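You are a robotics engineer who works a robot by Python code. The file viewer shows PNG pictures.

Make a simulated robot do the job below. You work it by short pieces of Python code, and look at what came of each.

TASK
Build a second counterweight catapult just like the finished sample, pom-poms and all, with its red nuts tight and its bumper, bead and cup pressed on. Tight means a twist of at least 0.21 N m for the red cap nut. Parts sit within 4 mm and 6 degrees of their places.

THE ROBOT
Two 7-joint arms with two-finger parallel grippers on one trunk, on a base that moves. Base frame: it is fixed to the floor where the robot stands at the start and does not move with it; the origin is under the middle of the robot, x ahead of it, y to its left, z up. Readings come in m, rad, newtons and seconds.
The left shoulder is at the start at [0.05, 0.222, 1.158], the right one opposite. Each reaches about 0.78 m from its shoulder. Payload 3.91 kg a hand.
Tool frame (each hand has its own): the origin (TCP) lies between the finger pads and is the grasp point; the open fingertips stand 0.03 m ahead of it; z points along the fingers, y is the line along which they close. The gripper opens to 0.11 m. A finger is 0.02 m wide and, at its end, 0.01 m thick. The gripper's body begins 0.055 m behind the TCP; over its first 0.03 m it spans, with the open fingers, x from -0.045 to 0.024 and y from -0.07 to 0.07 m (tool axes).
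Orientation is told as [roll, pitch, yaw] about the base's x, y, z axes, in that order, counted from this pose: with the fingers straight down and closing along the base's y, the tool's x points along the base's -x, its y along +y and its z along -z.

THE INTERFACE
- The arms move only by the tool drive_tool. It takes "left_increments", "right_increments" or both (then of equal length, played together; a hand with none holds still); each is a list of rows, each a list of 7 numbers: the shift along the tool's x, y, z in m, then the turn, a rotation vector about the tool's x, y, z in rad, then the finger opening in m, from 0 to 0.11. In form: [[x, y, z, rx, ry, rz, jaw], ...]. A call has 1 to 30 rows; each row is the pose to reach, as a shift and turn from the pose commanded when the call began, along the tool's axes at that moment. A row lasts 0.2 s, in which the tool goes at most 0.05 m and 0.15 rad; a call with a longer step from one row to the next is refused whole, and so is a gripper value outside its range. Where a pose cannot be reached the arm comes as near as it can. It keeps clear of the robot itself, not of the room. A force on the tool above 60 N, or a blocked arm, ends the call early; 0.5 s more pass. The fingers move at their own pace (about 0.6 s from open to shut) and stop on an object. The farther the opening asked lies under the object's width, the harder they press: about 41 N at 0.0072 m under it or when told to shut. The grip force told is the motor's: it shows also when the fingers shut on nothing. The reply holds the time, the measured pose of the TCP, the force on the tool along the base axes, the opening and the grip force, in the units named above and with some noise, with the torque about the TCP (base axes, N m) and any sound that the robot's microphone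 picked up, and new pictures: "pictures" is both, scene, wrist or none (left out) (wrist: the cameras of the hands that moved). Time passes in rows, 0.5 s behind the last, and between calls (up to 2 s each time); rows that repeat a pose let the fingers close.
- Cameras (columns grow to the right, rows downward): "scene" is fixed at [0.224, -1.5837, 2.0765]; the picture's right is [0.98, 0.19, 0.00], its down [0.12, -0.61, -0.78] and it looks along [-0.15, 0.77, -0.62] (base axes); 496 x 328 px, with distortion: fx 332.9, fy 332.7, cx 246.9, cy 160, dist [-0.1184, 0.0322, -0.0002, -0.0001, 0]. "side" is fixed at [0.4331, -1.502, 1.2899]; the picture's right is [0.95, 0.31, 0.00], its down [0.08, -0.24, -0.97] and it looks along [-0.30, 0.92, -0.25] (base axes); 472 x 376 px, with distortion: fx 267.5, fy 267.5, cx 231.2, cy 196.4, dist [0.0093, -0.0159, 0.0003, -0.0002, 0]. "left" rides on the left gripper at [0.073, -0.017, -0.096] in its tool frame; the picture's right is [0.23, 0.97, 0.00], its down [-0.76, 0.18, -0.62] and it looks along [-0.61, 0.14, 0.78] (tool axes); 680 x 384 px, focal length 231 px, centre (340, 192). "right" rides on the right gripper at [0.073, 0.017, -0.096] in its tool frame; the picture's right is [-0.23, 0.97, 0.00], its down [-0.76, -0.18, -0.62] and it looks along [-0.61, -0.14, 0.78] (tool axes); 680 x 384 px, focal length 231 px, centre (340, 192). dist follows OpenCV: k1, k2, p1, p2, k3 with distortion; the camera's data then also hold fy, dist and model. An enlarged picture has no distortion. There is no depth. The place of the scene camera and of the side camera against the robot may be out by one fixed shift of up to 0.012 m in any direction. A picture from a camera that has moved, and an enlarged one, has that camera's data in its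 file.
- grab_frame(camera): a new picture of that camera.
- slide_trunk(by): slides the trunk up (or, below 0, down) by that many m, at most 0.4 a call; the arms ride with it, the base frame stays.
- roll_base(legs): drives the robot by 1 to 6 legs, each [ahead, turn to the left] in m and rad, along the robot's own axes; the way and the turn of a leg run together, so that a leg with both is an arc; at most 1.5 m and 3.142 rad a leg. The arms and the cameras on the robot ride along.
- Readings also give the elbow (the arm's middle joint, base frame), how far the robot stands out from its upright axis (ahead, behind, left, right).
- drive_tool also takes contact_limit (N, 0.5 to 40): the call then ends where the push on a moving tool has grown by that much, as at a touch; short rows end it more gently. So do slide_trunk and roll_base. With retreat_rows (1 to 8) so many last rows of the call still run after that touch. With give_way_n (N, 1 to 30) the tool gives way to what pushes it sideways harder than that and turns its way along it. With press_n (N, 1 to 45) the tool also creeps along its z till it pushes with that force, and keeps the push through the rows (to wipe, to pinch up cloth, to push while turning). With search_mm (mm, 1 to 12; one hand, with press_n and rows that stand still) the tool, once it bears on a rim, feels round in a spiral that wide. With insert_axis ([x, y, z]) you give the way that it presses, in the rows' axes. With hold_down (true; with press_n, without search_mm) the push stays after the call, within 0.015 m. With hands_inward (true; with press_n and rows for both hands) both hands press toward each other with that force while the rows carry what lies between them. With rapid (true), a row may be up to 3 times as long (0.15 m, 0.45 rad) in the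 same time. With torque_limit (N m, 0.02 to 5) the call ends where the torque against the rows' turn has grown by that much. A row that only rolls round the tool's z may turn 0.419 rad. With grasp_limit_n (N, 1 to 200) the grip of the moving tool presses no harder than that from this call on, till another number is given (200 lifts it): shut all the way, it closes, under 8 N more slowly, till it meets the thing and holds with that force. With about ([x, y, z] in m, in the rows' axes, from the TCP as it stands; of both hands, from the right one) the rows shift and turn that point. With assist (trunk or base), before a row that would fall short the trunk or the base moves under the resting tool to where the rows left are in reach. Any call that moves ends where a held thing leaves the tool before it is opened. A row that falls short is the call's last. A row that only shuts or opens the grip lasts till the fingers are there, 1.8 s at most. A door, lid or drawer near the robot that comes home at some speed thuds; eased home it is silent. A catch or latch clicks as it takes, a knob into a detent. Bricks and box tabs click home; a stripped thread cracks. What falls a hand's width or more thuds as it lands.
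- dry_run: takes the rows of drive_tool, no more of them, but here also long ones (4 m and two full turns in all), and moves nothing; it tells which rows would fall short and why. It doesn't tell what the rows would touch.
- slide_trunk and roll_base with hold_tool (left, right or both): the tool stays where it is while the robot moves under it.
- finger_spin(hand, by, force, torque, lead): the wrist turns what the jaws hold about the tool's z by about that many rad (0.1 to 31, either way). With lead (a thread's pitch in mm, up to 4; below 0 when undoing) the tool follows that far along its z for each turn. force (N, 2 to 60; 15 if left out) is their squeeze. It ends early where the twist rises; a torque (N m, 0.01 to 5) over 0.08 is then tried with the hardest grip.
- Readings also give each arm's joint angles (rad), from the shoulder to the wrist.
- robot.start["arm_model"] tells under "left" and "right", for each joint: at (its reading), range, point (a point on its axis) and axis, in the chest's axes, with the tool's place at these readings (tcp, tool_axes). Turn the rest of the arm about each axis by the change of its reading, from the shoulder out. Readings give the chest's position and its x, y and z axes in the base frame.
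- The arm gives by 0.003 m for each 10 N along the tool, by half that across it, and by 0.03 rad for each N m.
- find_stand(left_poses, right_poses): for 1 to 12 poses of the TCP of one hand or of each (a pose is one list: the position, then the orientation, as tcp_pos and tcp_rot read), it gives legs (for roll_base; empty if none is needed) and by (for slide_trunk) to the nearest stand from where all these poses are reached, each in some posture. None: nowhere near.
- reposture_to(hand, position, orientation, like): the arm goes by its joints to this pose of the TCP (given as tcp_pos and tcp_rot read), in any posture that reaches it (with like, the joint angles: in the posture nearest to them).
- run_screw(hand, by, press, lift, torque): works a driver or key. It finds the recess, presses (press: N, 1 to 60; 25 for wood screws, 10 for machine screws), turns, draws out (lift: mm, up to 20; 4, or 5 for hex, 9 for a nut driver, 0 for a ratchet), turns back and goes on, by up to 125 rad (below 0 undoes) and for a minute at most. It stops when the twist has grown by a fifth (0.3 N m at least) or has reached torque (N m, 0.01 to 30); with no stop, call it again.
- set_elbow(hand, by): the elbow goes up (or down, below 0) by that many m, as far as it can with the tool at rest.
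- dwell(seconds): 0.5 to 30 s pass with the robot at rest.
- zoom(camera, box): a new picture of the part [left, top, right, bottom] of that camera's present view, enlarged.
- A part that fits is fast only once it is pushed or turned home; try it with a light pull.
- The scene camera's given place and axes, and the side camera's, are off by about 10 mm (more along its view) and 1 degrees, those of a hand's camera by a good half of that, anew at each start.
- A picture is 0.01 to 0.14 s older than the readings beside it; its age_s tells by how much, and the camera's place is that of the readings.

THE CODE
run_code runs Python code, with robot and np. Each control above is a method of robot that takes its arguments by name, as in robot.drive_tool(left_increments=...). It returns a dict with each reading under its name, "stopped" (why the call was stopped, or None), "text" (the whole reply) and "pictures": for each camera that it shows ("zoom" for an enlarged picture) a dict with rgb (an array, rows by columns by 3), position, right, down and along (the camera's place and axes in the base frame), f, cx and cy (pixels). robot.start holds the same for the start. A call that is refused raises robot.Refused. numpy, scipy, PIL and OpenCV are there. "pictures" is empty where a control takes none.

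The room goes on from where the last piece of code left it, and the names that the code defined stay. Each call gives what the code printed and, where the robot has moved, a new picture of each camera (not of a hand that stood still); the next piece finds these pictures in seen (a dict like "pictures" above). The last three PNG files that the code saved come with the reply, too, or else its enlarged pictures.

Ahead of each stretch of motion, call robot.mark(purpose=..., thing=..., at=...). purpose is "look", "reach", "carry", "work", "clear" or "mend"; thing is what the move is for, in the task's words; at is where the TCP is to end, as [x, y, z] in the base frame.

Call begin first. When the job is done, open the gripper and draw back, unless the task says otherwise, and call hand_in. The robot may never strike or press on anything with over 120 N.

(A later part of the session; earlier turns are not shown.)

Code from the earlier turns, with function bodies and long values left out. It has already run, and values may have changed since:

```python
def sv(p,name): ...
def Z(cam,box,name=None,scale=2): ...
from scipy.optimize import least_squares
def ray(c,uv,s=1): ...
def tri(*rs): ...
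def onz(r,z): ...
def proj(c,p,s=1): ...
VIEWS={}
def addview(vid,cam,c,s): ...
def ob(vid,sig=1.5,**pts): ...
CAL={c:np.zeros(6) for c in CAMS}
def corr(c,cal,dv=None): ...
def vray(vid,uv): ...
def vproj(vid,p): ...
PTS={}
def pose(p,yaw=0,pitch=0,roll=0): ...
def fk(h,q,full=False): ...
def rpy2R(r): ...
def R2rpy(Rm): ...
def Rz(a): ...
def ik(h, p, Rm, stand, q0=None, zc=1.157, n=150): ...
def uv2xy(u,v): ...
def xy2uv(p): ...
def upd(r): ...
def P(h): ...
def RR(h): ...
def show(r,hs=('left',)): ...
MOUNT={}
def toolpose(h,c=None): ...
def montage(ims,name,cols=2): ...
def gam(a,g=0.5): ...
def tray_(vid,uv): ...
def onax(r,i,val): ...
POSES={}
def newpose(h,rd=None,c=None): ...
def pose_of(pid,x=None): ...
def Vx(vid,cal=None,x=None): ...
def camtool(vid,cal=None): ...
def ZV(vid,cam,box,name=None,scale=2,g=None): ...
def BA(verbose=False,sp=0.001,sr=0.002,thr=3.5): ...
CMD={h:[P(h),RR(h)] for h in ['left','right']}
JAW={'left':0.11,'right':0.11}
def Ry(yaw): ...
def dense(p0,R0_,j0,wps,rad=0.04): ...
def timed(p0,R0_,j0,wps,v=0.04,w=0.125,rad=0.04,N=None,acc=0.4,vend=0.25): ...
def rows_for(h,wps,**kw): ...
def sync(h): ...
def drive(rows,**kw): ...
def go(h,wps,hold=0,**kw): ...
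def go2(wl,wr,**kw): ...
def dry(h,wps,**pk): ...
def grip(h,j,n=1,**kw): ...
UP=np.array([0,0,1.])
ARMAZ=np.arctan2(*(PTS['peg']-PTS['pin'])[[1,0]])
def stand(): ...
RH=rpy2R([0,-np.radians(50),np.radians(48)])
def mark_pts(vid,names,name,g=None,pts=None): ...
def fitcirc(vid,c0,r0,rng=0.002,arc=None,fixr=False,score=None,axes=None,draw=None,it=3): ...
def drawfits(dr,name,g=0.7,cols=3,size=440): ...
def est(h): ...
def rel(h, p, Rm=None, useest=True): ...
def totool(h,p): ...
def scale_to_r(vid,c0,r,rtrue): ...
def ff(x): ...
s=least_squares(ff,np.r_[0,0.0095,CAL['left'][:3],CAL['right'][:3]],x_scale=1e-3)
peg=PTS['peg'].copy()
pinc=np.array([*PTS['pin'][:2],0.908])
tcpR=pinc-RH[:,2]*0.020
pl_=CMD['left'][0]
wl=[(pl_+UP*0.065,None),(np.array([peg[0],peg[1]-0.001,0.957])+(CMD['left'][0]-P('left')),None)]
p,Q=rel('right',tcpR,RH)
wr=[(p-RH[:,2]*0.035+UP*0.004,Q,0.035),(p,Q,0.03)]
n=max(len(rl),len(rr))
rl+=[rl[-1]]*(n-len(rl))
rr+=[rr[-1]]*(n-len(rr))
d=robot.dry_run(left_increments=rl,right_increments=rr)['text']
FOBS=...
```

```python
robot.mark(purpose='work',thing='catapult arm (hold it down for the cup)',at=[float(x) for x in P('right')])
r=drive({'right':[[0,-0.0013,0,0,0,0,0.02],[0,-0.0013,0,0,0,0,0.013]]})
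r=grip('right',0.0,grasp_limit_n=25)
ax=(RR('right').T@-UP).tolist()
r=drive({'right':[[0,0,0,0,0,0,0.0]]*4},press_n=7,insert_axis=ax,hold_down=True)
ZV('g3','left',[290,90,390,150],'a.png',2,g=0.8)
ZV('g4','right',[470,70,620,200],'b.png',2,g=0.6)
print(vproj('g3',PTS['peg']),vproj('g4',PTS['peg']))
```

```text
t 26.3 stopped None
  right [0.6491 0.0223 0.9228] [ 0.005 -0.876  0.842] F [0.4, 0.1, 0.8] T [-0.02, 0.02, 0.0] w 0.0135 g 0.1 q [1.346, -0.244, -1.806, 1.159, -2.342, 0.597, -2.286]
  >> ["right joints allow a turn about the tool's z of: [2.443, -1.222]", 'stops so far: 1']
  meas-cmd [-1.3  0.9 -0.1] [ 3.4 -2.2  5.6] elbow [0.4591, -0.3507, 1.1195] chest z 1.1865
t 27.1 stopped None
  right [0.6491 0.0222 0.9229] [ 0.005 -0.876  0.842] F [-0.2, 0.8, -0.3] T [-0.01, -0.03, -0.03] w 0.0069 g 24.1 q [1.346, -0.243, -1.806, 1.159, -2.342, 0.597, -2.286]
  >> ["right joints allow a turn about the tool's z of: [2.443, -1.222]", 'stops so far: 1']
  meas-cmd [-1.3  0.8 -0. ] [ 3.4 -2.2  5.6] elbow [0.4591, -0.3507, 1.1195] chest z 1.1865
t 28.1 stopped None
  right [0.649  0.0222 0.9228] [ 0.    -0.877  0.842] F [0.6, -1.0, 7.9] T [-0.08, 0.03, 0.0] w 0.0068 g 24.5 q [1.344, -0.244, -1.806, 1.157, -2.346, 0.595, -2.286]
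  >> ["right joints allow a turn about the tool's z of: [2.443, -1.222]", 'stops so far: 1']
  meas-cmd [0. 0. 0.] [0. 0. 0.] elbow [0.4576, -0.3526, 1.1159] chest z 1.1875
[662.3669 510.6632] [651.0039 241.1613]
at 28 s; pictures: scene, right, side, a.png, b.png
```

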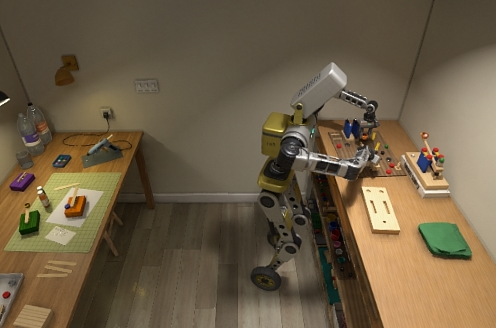

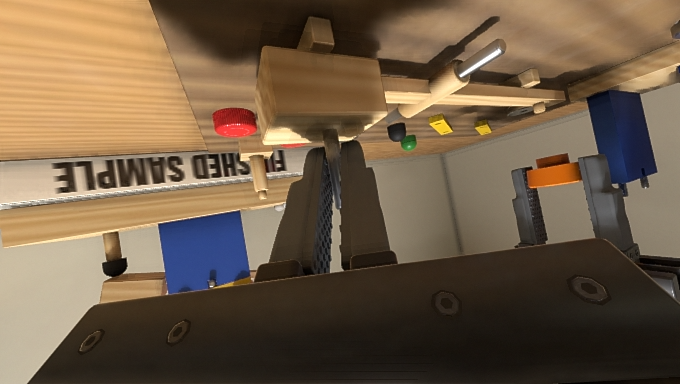

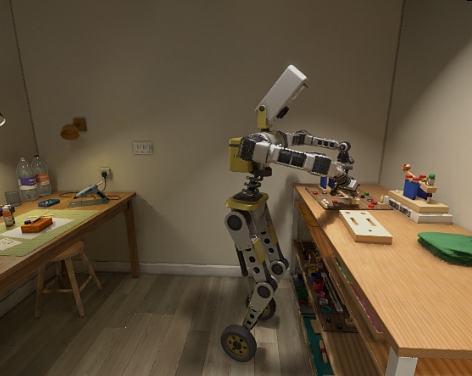

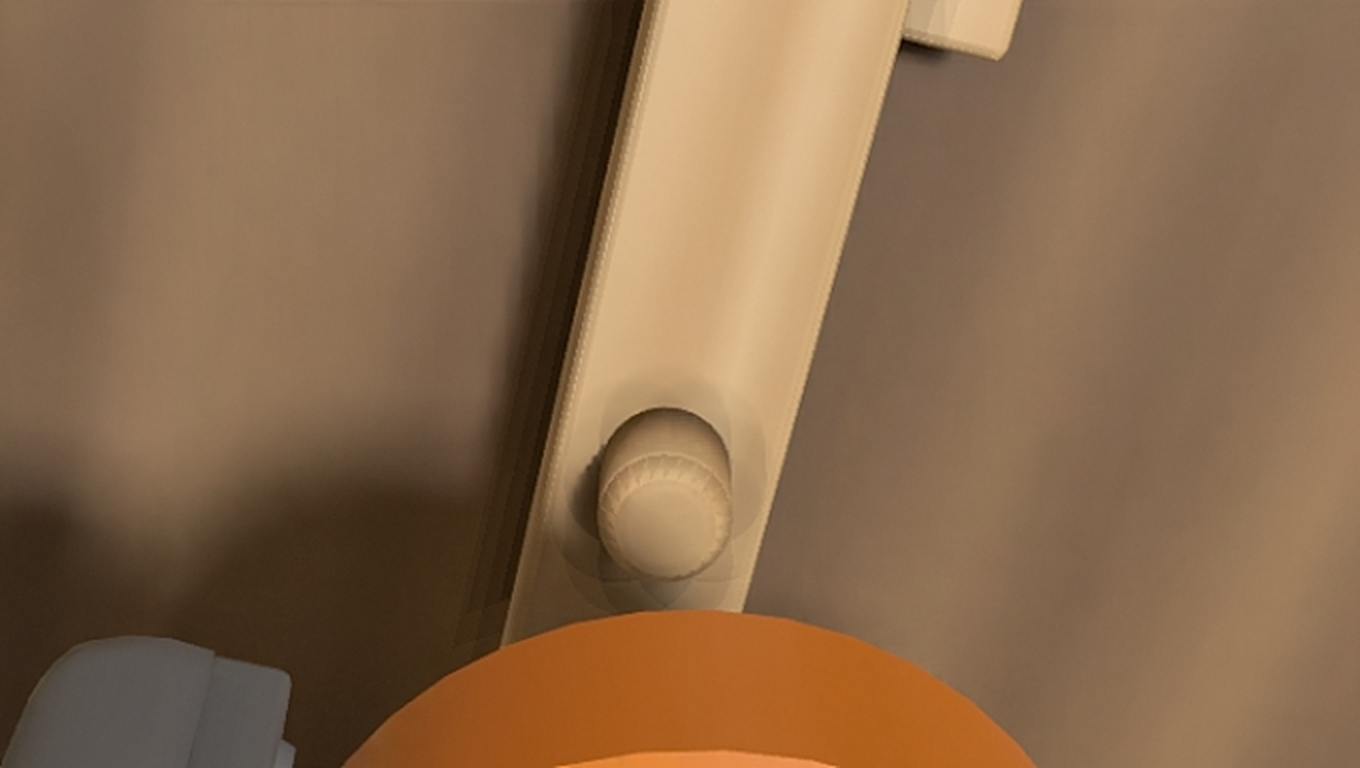

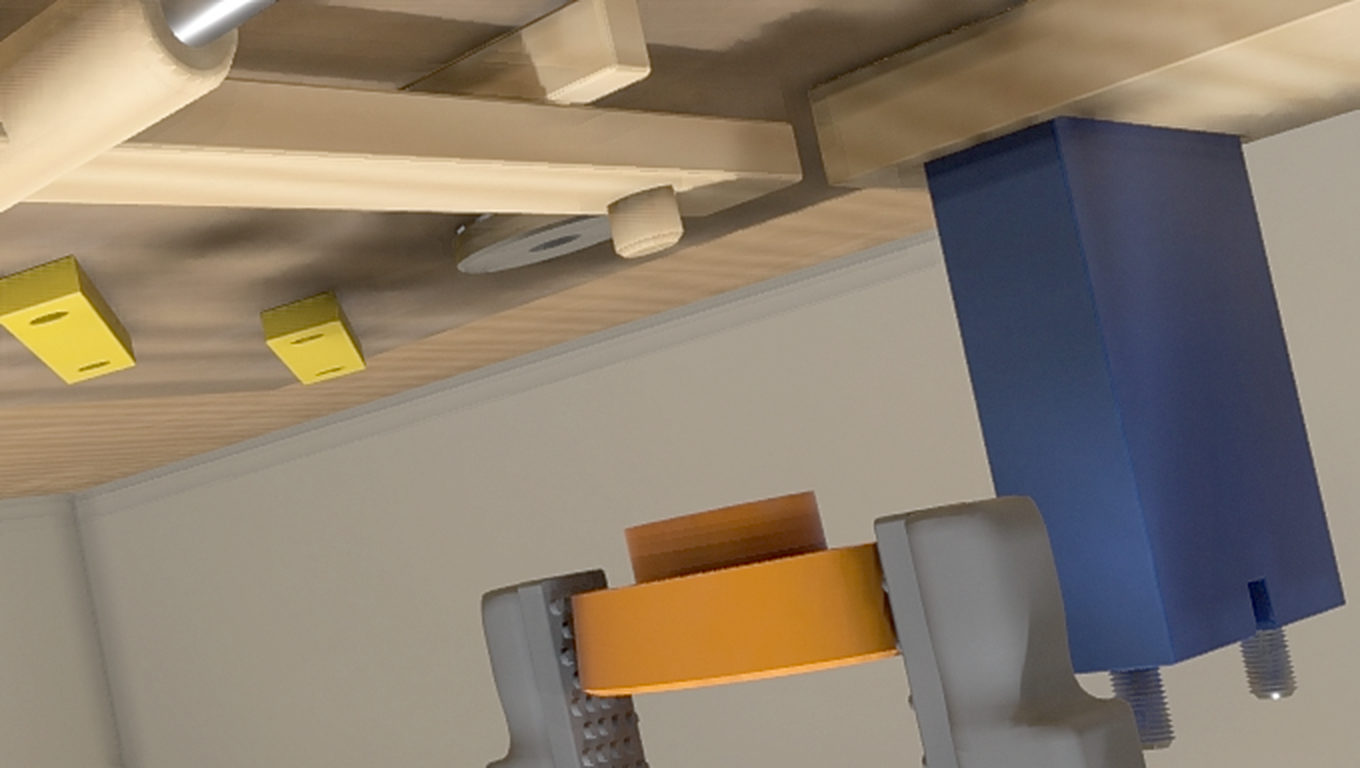

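```python
def tool_of(vid,p): pe,Re=pose_of(VIEWS[vid]['pid']); return Re.T@(np.array(p)-pe)
c0,r0,e=fitcirc('e1',PTS['cup'],0.0205,arc=[(-60,60),(130,230)]); cupT=tool_of('e1',c0); print(r0,cupT,[fitcirc(v,PTS['cup'],0.0205,arc=(-100,100),score=(-1,0,1))[1] for v in ['d1','z4']])
pegw=onz(vray('g3',(665,526)),PTS['peg'][2]); print(pegw,tool_of('g3',pegw))
pe,Re=pose_of(VIEWS['g3']['pid'])
hubT=cupT+np.array([0,0,0.0254]); hub=pe+Re@hubT; print('hub',hub)
Qn=Ry(ARMAZ); tgt=pegw+UP*0.004-Qn@hubT; print(tgt)
p,Q=rel('left',tgt,Qn)
robot.mark(purpose='carry',thing='cup',at=[float(x) for x in tgt])
r=go('left',[(p,Q)],v=0.015,hold=1); show(r,('right',))
ZV('h1','right',[480,80,600,160],'a.png',2,g=0.6)
ZV('h2','left',[270,60,420,220],'b.png',2,g=0.8)
```

```text
0.02045175458813684 [-0.0004 -0.0001  0.0117] [np.float64(0.020448641308287344), np.float64(0.020563327251667672)]
[0.6023 0.2383 0.8778] [-0.0007 -0.0012  0.0787]
hub [0.6012 0.2376 0.9194]
[0.6023 0.2379 0.9189]
t 29.8 stopped None
  left [0.6051 0.2379 0.9201] [ 0.    -0.001  1.832] F [-0.6, 0.1, 0.3] T [0.01, -0.03, 0.01] w 0.0392 g 22.9 q [1.676, 1.433, -1.941, 1.663, -1.581, 1.306, -0.934]
  >> ["left joints allow a turn about the tool's z of: [1.92, -3.84]", 'stops so far: 1']
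  meas-cmd [-0.6 -0.7  0.4] [ 1.2 -0.2 -2.2] elbow [0.3399, 0.3217, 1.1873] chest z 1.1874
t 29.8 stopped None
  right [0.649  0.0223 0.9228] [-0.001 -0.877  0.842] F [0.0, -1.4, 8.5] T [-0.05, 0.04, -0.01] w 0.0068 g 24.0 q [1.344, -0.244, -1.806, 1.157, -2.346, 0.595, -2.286]
  >> ["left joints allow a turn about the tool's z of: [1.92, -3.84]", 'stops so far: 1']
at 30 s; pictures: scene, left, side, a.png, b.png
```

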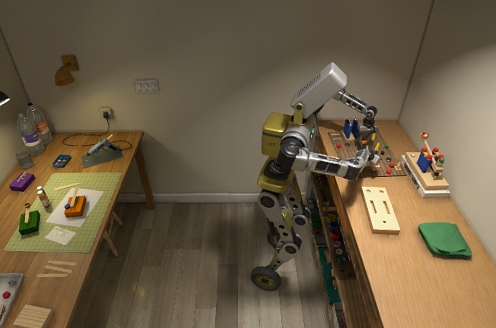

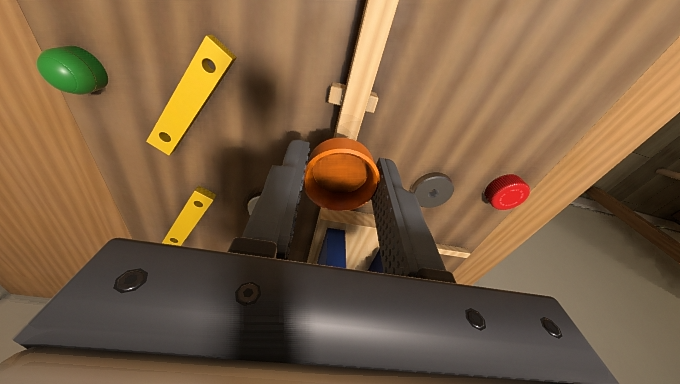

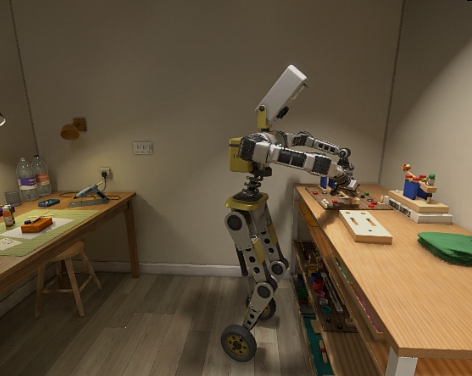

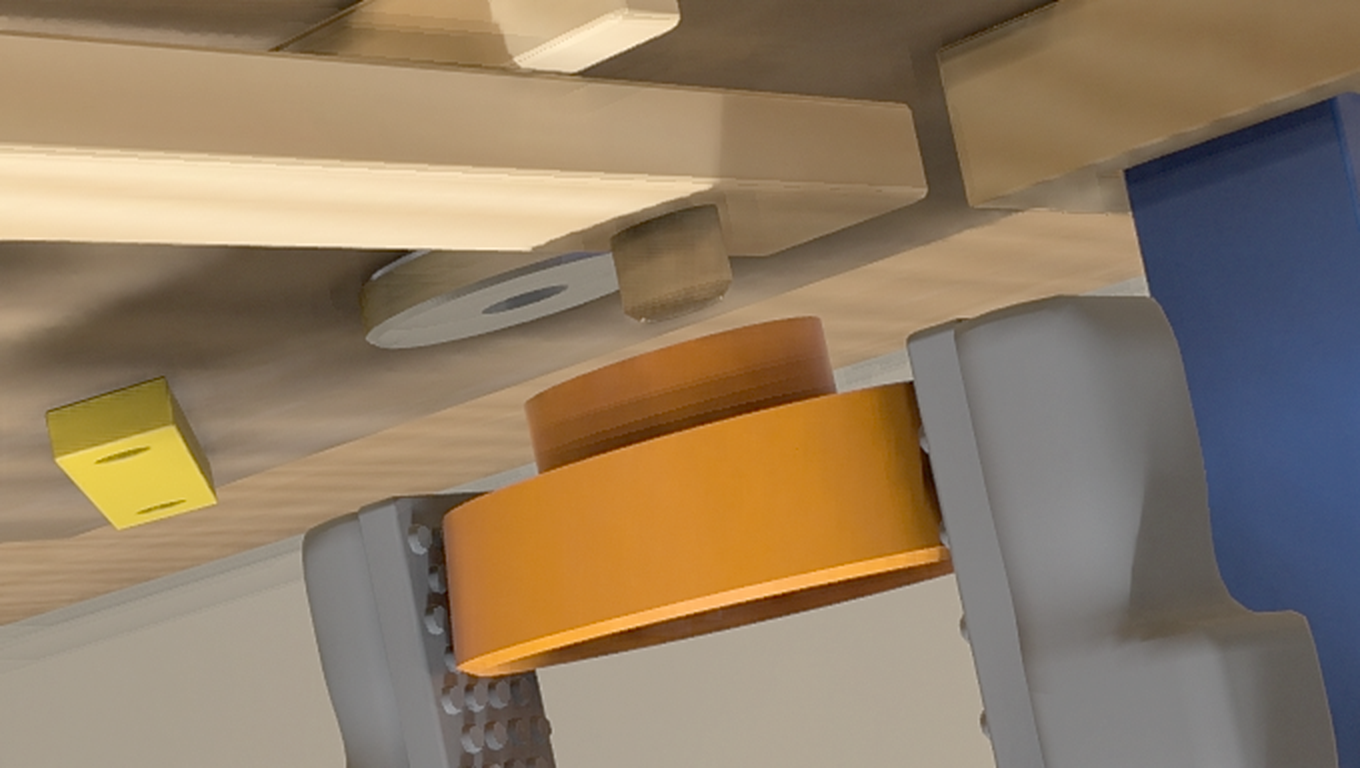

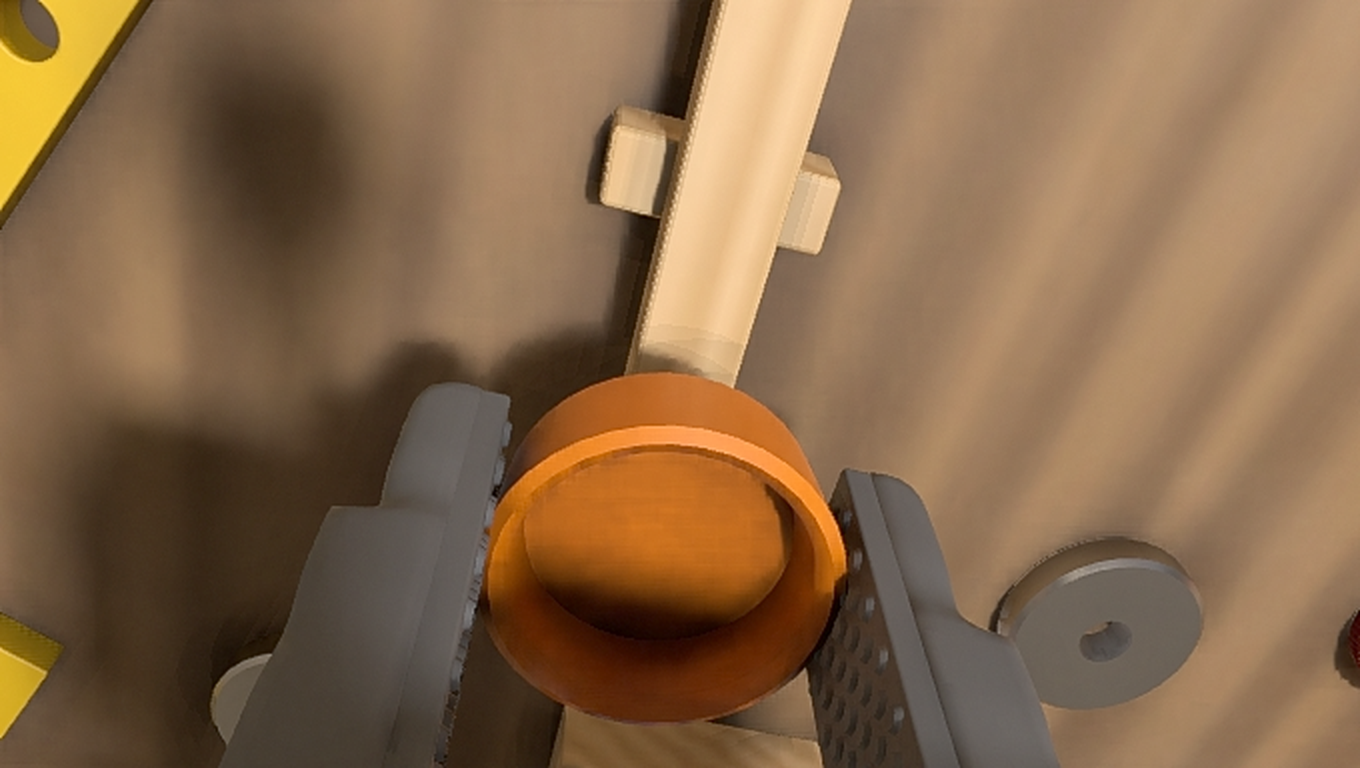

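```python
def locate(items,verbose=True):
    # items: list of (vid,name,uv); solves that pose against the map
    pid=VIEWS[items[0][0]]['pid']
    def f(x): return np.concatenate([(proj(Vx(v,None,x),PTS[n] if isinstance(n,str) else n,VIEWS[v]['s'])-uv)/1.5 for v,n,uv in items]+[x/np.array([.0012]*3+[.0015]*3)])
    s=least_squares(f,POSES[pid]['x'],x_scale=1e-3,loss='soft_l1',f_scale=2); POSES[pid]['x']=s.x
    if verbose: print(pid,'est-read',(s.x*1e3).round(1),'res px',(s.fun[:-6]*1.5).round(1))
ZV('h3','left',[130,25,270,165]); ZV('h4','left',[150,170,240,250]); ZV('h5','left',[400,155,540,225])
dr=[]; it=[]
for v,n,r0 in [('h3','yA1',0.0043),('h3','yA2',0.0043),('h4','yB1',0.0043),('h5','w3',0.0045)]:
    c0,rr,e=fitcirc(v,PTS[n],r0,rng=0.0025,draw=dr); print(v,n,(c0-PTS[n])*1e3,rr,e); it.append((v,n,vproj(v,c0)))
c0,rr,e=fitcirc('h5',PTS['w3'],0.0175,arc=(-90,90),rng=0.0025,draw=dr); print((c0-PTS['w3'])*1e3,rr,e)
drawfits(dr,'a.png',cols=5,size=270)
locate(it)
pe,Re=est('left'); print('hub-peg',(pe+Re@hubT-PTS['peg'])*1e3,(pe+Re@hubT-pegw)*1e3)
```

```text
h3 yA1 [1.3834 1.1259 0.    ] 0.0037991716869658467 0.03267754605713556
h3 yA2 [1.4479 1.367  0.    ] 0.003768403189258653 0.03775521643778969
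h4 yB1 [1.1862 1.6432 0.    ] 0.0037581269551546143 0.03878552427044313
h5 w3 [0.2781 0.9874 0.    ] 0.004544911764355414 0.0413314872124656
[1.038  0.6082 0.    ] 0.0167423418612395 0.05760031128235855
l15 est-read [-1.  -0.7 -0.9  0.3  0.1 -0.5] res px [ 0.6 -0.6  0.3  0.3 -0.3  0.2 -0.2  0. ]
hub-peg [1.2107 0.1608 4.37  ] [ 1.8072 -0.6036  4.37  ]
at 30 s; pictures: a.png
```

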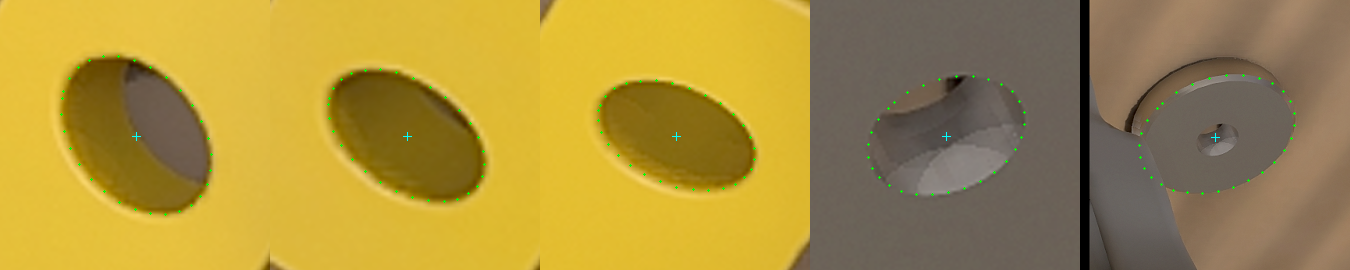

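```python
p0=CMD['left'][0]+np.array([-0.0013,0,-0.002])
robot.mark(purpose='work',thing='cup (press it on the peg)',at=[0.6028,0.2376,0.907])
r=go('left',[(p0,None),(p0-UP*0.012,None)],v=0.003,contact_limit=6,rad=0.001); show(r,('right',))
ZV('h6','right',[480,80,600,160],'a.png',2,g=0.6)
```

```text
t 32.0 stopped stopped in row 8 (left hand): the force on the tool changed by as much as was asked; the commanded pose now lies on the row's line, as far along as the tool got
  left [0.6033 0.237  0.9069] [ 0.006 -0.001  1.837] F [-1.3, 1.0, 2.4] T [0.0, 0.17, 0.05] w 0.0392 g 23.5 q [1.644, 1.422, -1.951, 1.649, -1.583, 1.269, -0.932]
  >> ["left joints allow a turn about the tool's z of: [2.094, -3.84]", 'heard: snap', 'stops so far: 1', "stopped in row 8 (left hand): the force on the tool changed by as much as was asked; the commanded pose now lies on the row's line, as far along as the tool got"]
  meas-cmd [0. 0. 0.] [0. 0. 0.] elbow [0.34, 0.3225, 1.1863] chest z 1.1874
t 32.0 stopped stopped in row 8 (left hand): the force on the tool changed by as much as was asked; the commanded pose now lies on the row's line, as far along as the tool got
  right [0.6489 0.0223 0.9228] [-0.002 -0.88   0.845] F [0.6, -0.7, 7.6] T [-0.01, -0.05, -0.06] w 0.0068 g 23.9 q [1.342, -0.244, -1.806, 1.157, -2.353, 0.595, -2.281]
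  >> ["left joints allow a turn about the tool's z of: [2.094, -3.84]", 'heard: snap', 'stops so far: 1', "stopped in row 8 (left hand): the force on the tool changed by as much as was asked; the commanded pose now lies on the row's line, as far along as the tool got"]
at 32 s; pictures: scene, left, side, a.png
```

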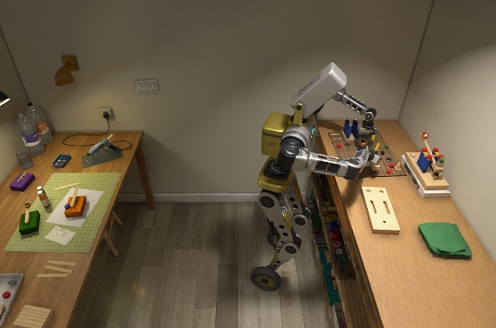

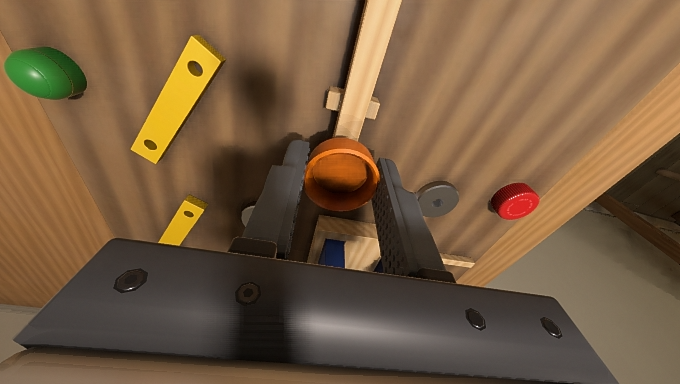

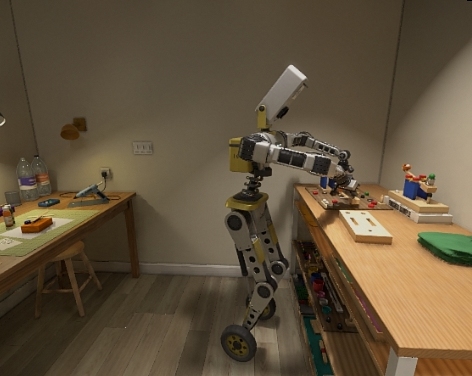

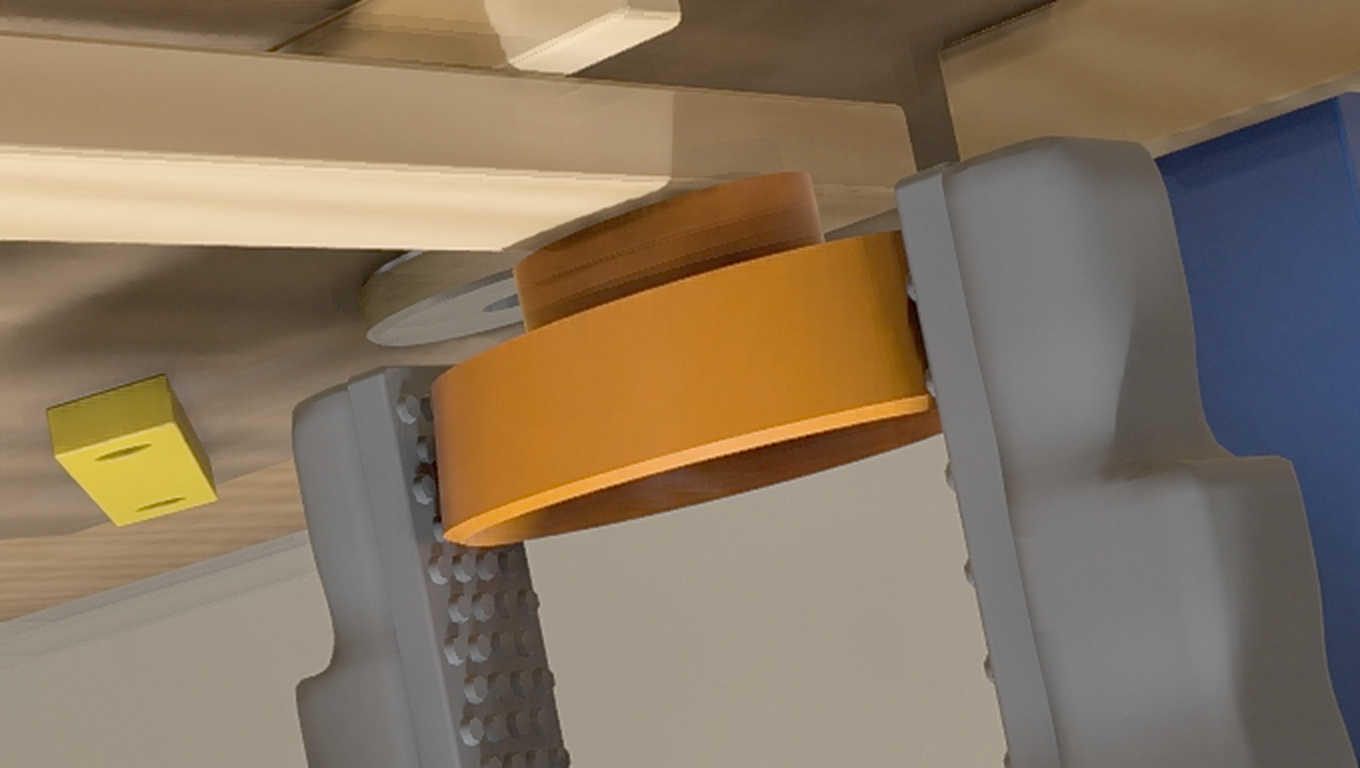

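```python
r=drive({'left':[[0,0,0,0,0,0,0.0]]*4},press_n=12); show(r,('right',))
ZV('h7','right',[480,80,600,160],'a.png',2,g=0.6)
r=drive({'left':[[0,0,-0.002,0,0,0,0.0],[0,0,-0.004,0,0,0,0.0],[0,0,-0.0055,0,0,0,0.0],[0,0,-0.0055,0,0,0,0.0],[0,0,-0.0055,0,0,0,0.0]]}); show(r,('right',))
ZV('h8','right',[480,80,600,160],'b.png',2,g=0.6)
```

```text
t 33.0 stopped None
  left [0.6035 0.2369 0.9067] [ 0.001 -0.004  1.835] F [-3.4, 3.4, 13.6] T [0.04, 0.2, 0.01] w 0.0392 g 23.6 q [1.639, 1.419, -1.95, 1.648, -1.585, 1.264, -0.932]
  >> ["left joints allow a turn about the tool's z of: [2.094, -3.84]", 'stops so far: 1']
  meas-cmd [0. 0. 0.] [0. 0. 0.] elbow [0.3429, 0.3169, 1.1822] chest z 1.1862
t 33.0 stopped None
  right [0.6488 0.0222 0.9228] [-0.003 -0.88   0.845] F [1.0, 0.7, 6.9] T [-0.03, -0.02, -0.07] w 0.0068 g 23.9 q [1.342, -0.244, -1.806, 1.154, -2.353, 0.593, -2.283]
  >> ["left joints allow a turn about the tool's z of: [2.094, -3.84]", 'stops so far: 1']
t 34.0 stopped None
  left [0.6038 0.2368 0.9069] [ 0.002 -0.004  1.834] F [-0.5, 2.4, -0.3] T [0.04, 0.14, 0.02] w 0.0392 g 24.3 q [1.641, 1.422, -1.946, 1.651, -1.587, 1.269, -0.93]
  >> ["left joints allow a turn about the tool's z of: [2.094, -3.84]", 'stops so far: 1']
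  meas-cmd [ 0.3 -0.1 -5.3] [-0.3  1.  -1. ] elbow [0.3429, 0.3169, 1.1822] chest z 1.186
t 34.0 stopped None
  right [0.6491 0.022  0.9227] [ 0.    -0.877  0.842] F [-0.5, -1.9, 6.7] T [0.0, 0.0, 0.0] w 0.0068 g 24.6 q [1.344, -0.243, -1.806, 1.159, -2.351, 0.595, -2.283]
  >> ["left joints allow a turn about the tool's z of: [2.094, -3.84]", 'stops so far: 1']
at 34 s; pictures: scene, side, a.png, b.png
```

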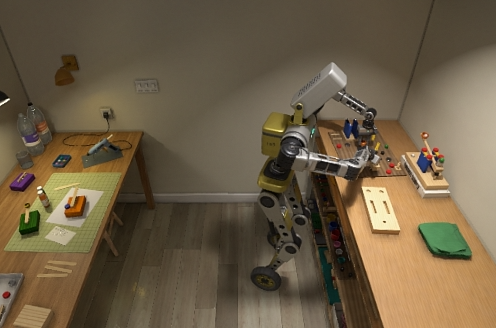

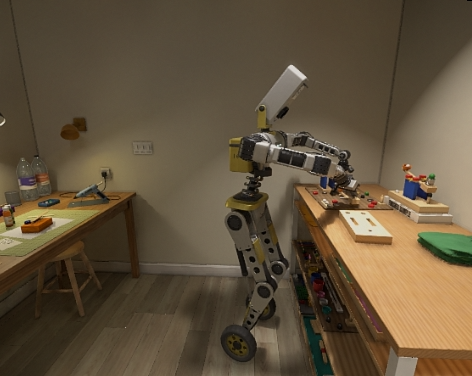

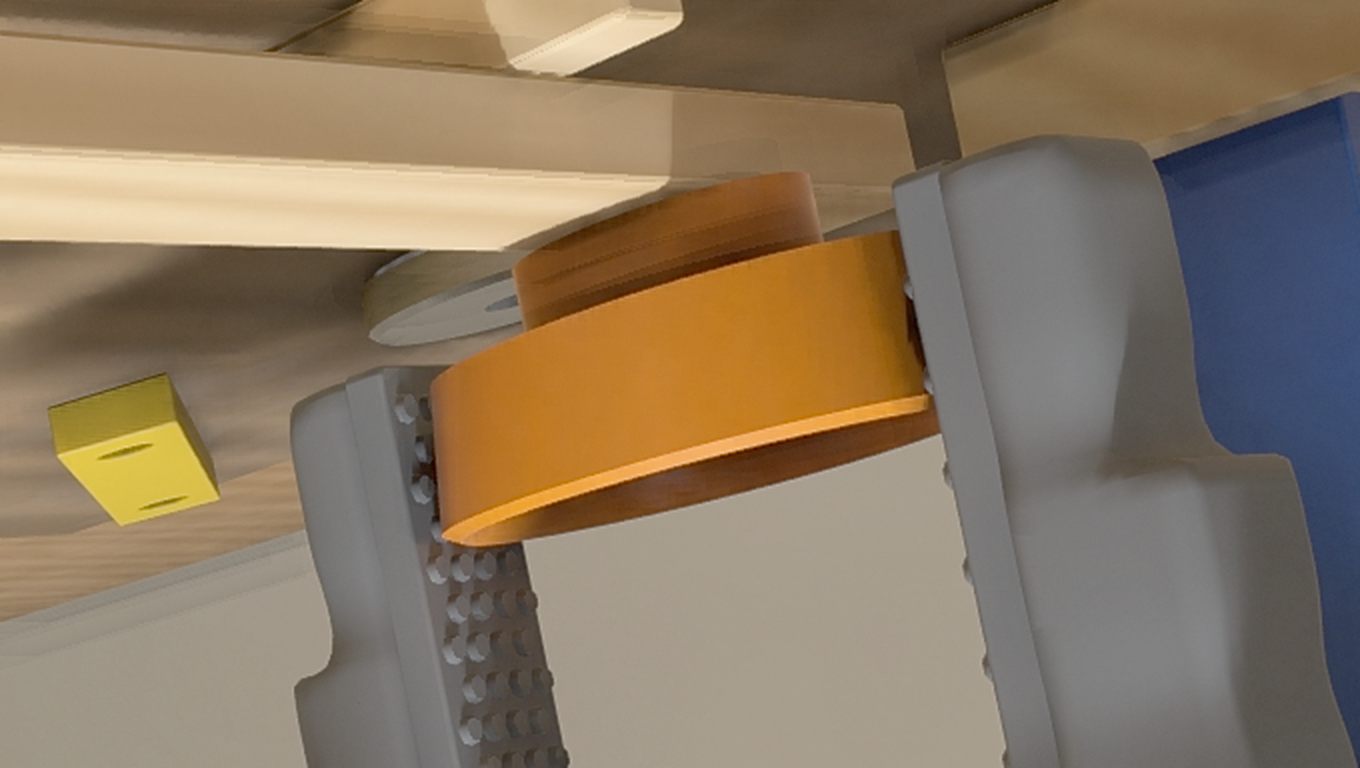

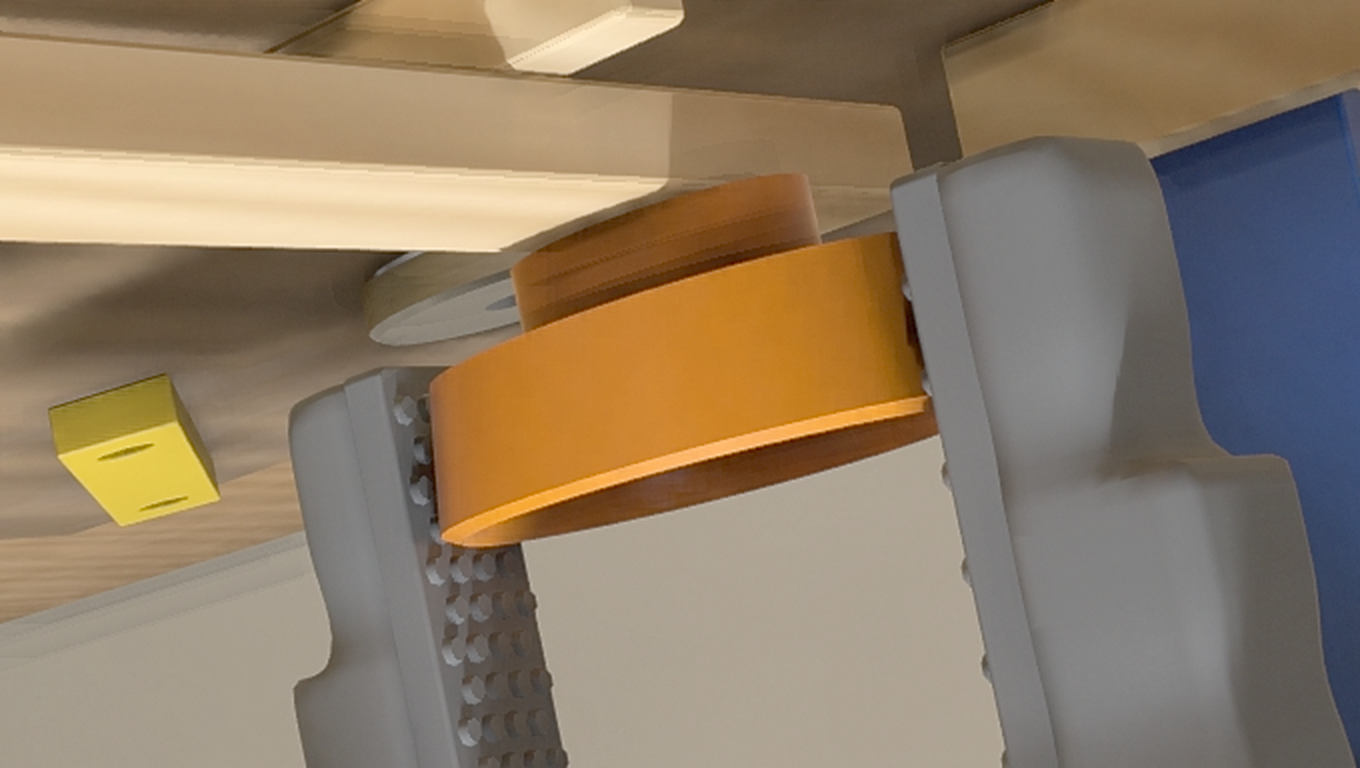

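```python
sync('left')
r=drive({'left':[[0,0,-0.0015,0,0,0,0.0],[0,0,-0.003,0,0,0,0.0],[0,0,-0.003,0,0,0,0.0],[0,0,-0.003,0,0,0,0.0]]}); show(r,('right',))
ZV('h9','right',[480,80,600,160],'b.png',2,g=0.6)
```

```text
t 34.9 stopped None
  left [0.6041 0.2376 0.9094] [ 0.002 -0.006  1.834] F [-0.5, 2.5, -1.3] T [0.06, 0.1, 0.03] w 0.0392 g 23.2 q [1.644, 1.424, -1.943, 1.656, -1.588, 1.278, -0.927]
  >> ["left joints allow a turn about the tool's z of: [2.094, -3.84]", 'stops so far: 1']
  meas-cmd [ 0.3  0.8 -0.5] [1.9 0.5 0. ] elbow [0.3415, 0.3201, 1.1845] chest z 1.1861
t 34.9 stopped None
  right [0.6505 0.0207 0.9235] [ 0.011 -0.883  0.836] F [-0.6, -3.2, 6.4] T [0.24, 0.0, -0.02] w 0.0073 g 23.8 q [1.34, -0.237, -1.805, 1.162, -2.356, 0.59, -2.278]
  >> ["left joints allow a turn about the tool's z of: [2.094, -3.84]", 'stops so far: 1']
at 35 s; pictures: scene, side, b.png
```

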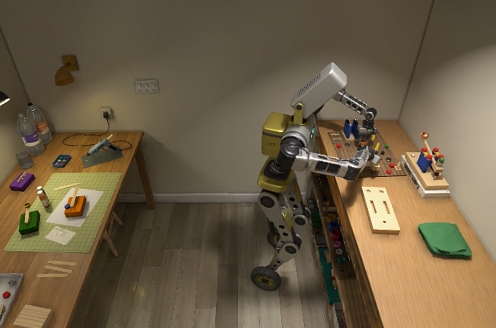

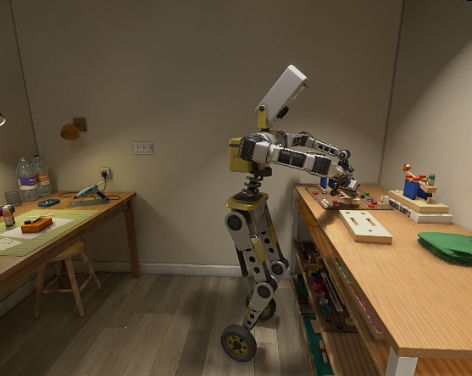

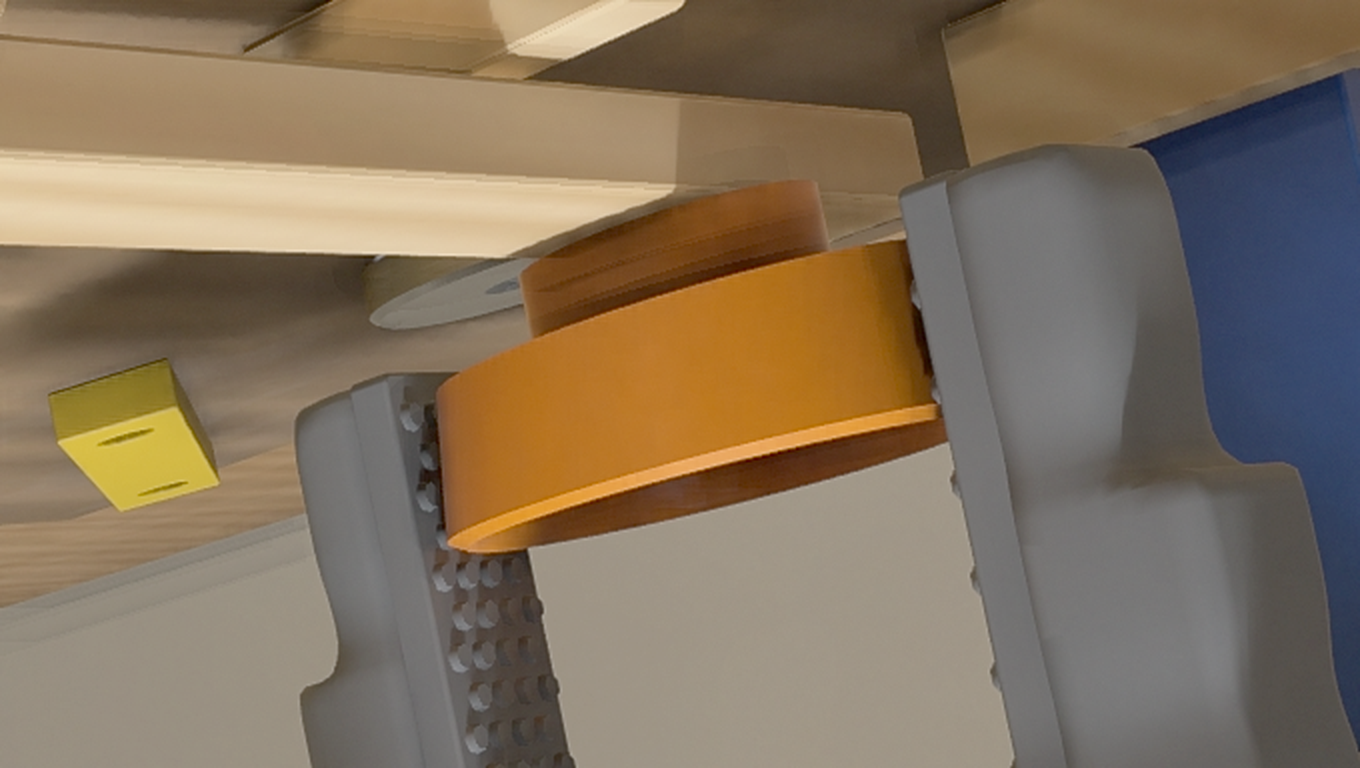

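```python
robot.mark(purpose='clear',thing='cup and catapult arm',at=[0.603,0.237,0.97])
r=drive({'left':[[0,0,0.0028,0,0,0,0.0],[0,0,0.0028,0,0,0,0.0],[0,0,0.0028,0,0,0,0.056],[0,0,0.0028,0,0,0,0.056]]})
upR=(RR('right').T@UP*0.003).tolist()
r=drive({'right':[[*upR,0,0,0,0.03]]*2}); sync('right'); sync('left')
def camlook(campos,az,tilt,h='right'):
    Rt=rpy2R([0,-np.radians(tilt),np.radians(az)]); return np.array(campos)-Rt@MOUNT[h][0],Rt
pk,Rk=camlook([0.432,-0.414,1.05],48.5,47); print(pk)
wr=[(P('right')-RH[:,2]*0.06+UP*0.02,None,0.05),(pk,Rk,0.11)]
pm=PTS['pom3']; wl=[(P('left')+UP*0.075,None,0.056),([0.53,0.12,0.99],None,0.045),([pm[0],pm[1],0.945],None,0.04)]
rl=rows_for('left',wl,v=0.03); rr=rows_for('right',wr)
n=max(len(rl),len(rr)); rl+=[rl[-1]]*(n-len(rl)); rr+=[rr[-1]]*(n-len(rr))
d=robot.dry_run(left_increments=rl,right_increments=rr)['text']; print(n,d)
if 'every row' in d:
    robot.mark(purpose='reach',thing='pom-pom',at=[pm[0],pm[1],0.886])
    r=drive({'left':rl,'right':rr})
```

```text
t 36.2 stopped None
  left [0.6041 0.2364 0.906 ] [ 0.001 -0.002  1.834] F [-0.2, -0.1, -0.6] T [-0.01, -0.01, 0.03] w 0.056 g 0.0 q [1.637, 1.422, -1.943, 1.656, -1.587, 1.269, -0.927]
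  >> ["left joints allow a turn about the tool's z of: [2.094, -3.84]", 'stops so far: 1']
  meas-cmd [ 0.3 -0.4 -1.1] [-1.7 -1.5 -0. ] elbow [0.3405, 0.3203, 1.1854] chest z 1.1861
t 36.7 stopped None
  right [0.6492 0.0211 0.9229] [ 0.007 -0.872  0.839] F [-0.6, 0.1, 0.0] T [0.01, 0.01, 0.01] w 0.03 g 0.1 q [1.349, -0.244, -1.806, 1.155, -2.33, 0.595, -2.293]
  >> ["right joints allow a turn about the tool's z of: [2.443, -1.222]", 'stops so far: 1']
  meas-cmd [ 0.2 -1.1 -2.9] [-0.7  6.7  2.4] elbow [0.4579, -0.3471, 1.1179] chest z 1.186
[ 0.5243 -0.3355  1.0379]
13 every row is in reach
t 40.0 stopped None
  left [0.507  0.0366 0.9449] [-0.003  0.     1.834] F [-0.1, 0.7, 1.0] T [-0.01, -0.02, -0.03] w 0.0409 g 0.1 q [1.686, 1.232, -1.908, 2.304, -1.698, 1.375, -0.082]
  right [ 0.5249 -0.3356  1.0373] [-0.007 -0.823  0.853] F [0.5, -1.0, 0.4] T [0.01, 0.0, 0.02] w 0.1078 g 0.1 q [1.813, 1.127, -1.918, 2.349, -1.861, 0.614, -2.775]
  >> ["left joints allow a turn about the tool's z of: [2.793, -2.967]", "right joints allow a turn about the tool's z of: [5.934, -0.524]", 'stops so far: 1']
  meas-cmd [-0.   0.7 -0.1] [-0.9 -4.4 -0. ] elbow [0.3917, 0.2957, 1.1913] chest z 1.1859
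  meas-cmd [ 0.6 -0.1 -0.6] [-1.1 -5.4  1.4] elbow [0.2768, -0.681, 1.2108] chest z 1.1859
at 40 s; pictures: scene, right, left, side
```

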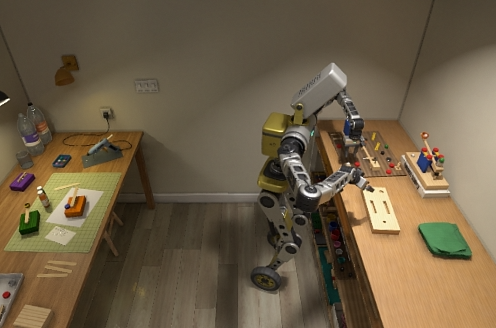

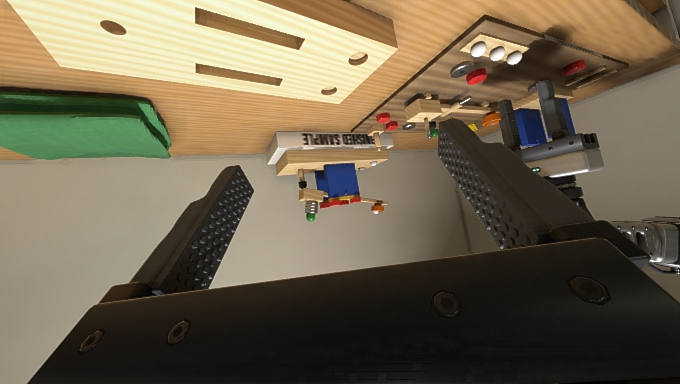

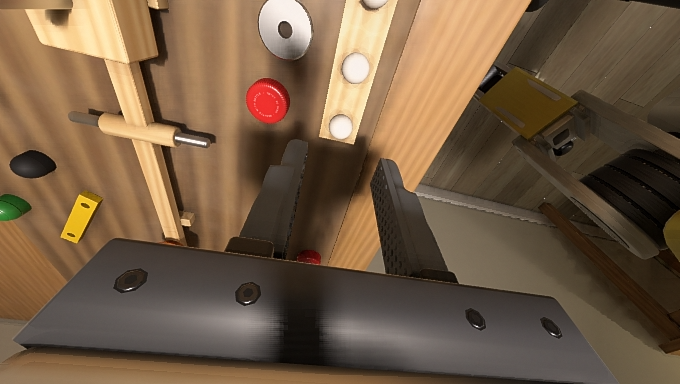

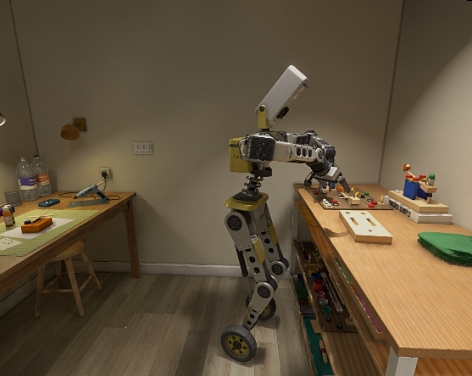

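```python
ZV('i1','left',[235,0,420,150]); mark_pts('i1',PTS,'a.png',0.9)
ZV('i2','right',[280,145,410,228]); mark_pts('i2',PTS,'b.png',0.7)
ZV('i3','right',[90,0,410,125]); mark_pts('i3',PTS,'c.png',0.9)
```

```text
i1 {'n1': (374, 528), 'pb3': (812, 736), 'pom2': (828, 349), 'pom3': (751, 648), 'w1': (467, 148)}
i2 {'S_axle': (694, 452), 'S_b1': (294, 494), 'S_b2': (252, 514), 'S_b3': (262, 423), 'S_b4': (301, 399), 'S_n1': (786, 531), 'S_n2': (594, 561), 'S_n3': (680, 555), 'S_pom': (947, 170), 'S_pomcup': (968, 617), 'S_tip': (1082, 549), 'S_ub1': (769, 165), 'S_ub2': (498, 181), 'S_ub3': (480, 193), 'posttop': (999, 49)}
i3 {'S_pom': (1207, 694), 'S_ub1': (1125, 692), 'S_ub2': (1000, 700), 'S_ub3': (992, 705), 'blkB': (1348, 517), 'c1': (1312, 206), 'c1bot': (1289, 90), 'c2': (1059, 442), 'd1': (1142, 249), 'd2': (1018, 385), 'hole': (97, 114), 'n2': (1250, 512), 'n3': (1286, 544), 'posttop': (1230, 639), 's1a': (916, 163), 's1b': (889, 210), 's1c': (447, 96), 's1d': (444, 27), 's2a': (822, 334), 's2b': (805, 365), 's2c': (449, 308), 's2d': (447, 267), 't2': (1111, 565), 'w2': (1359, 544)}
at 40 s; pictures: a.png, b.png, c.png
```

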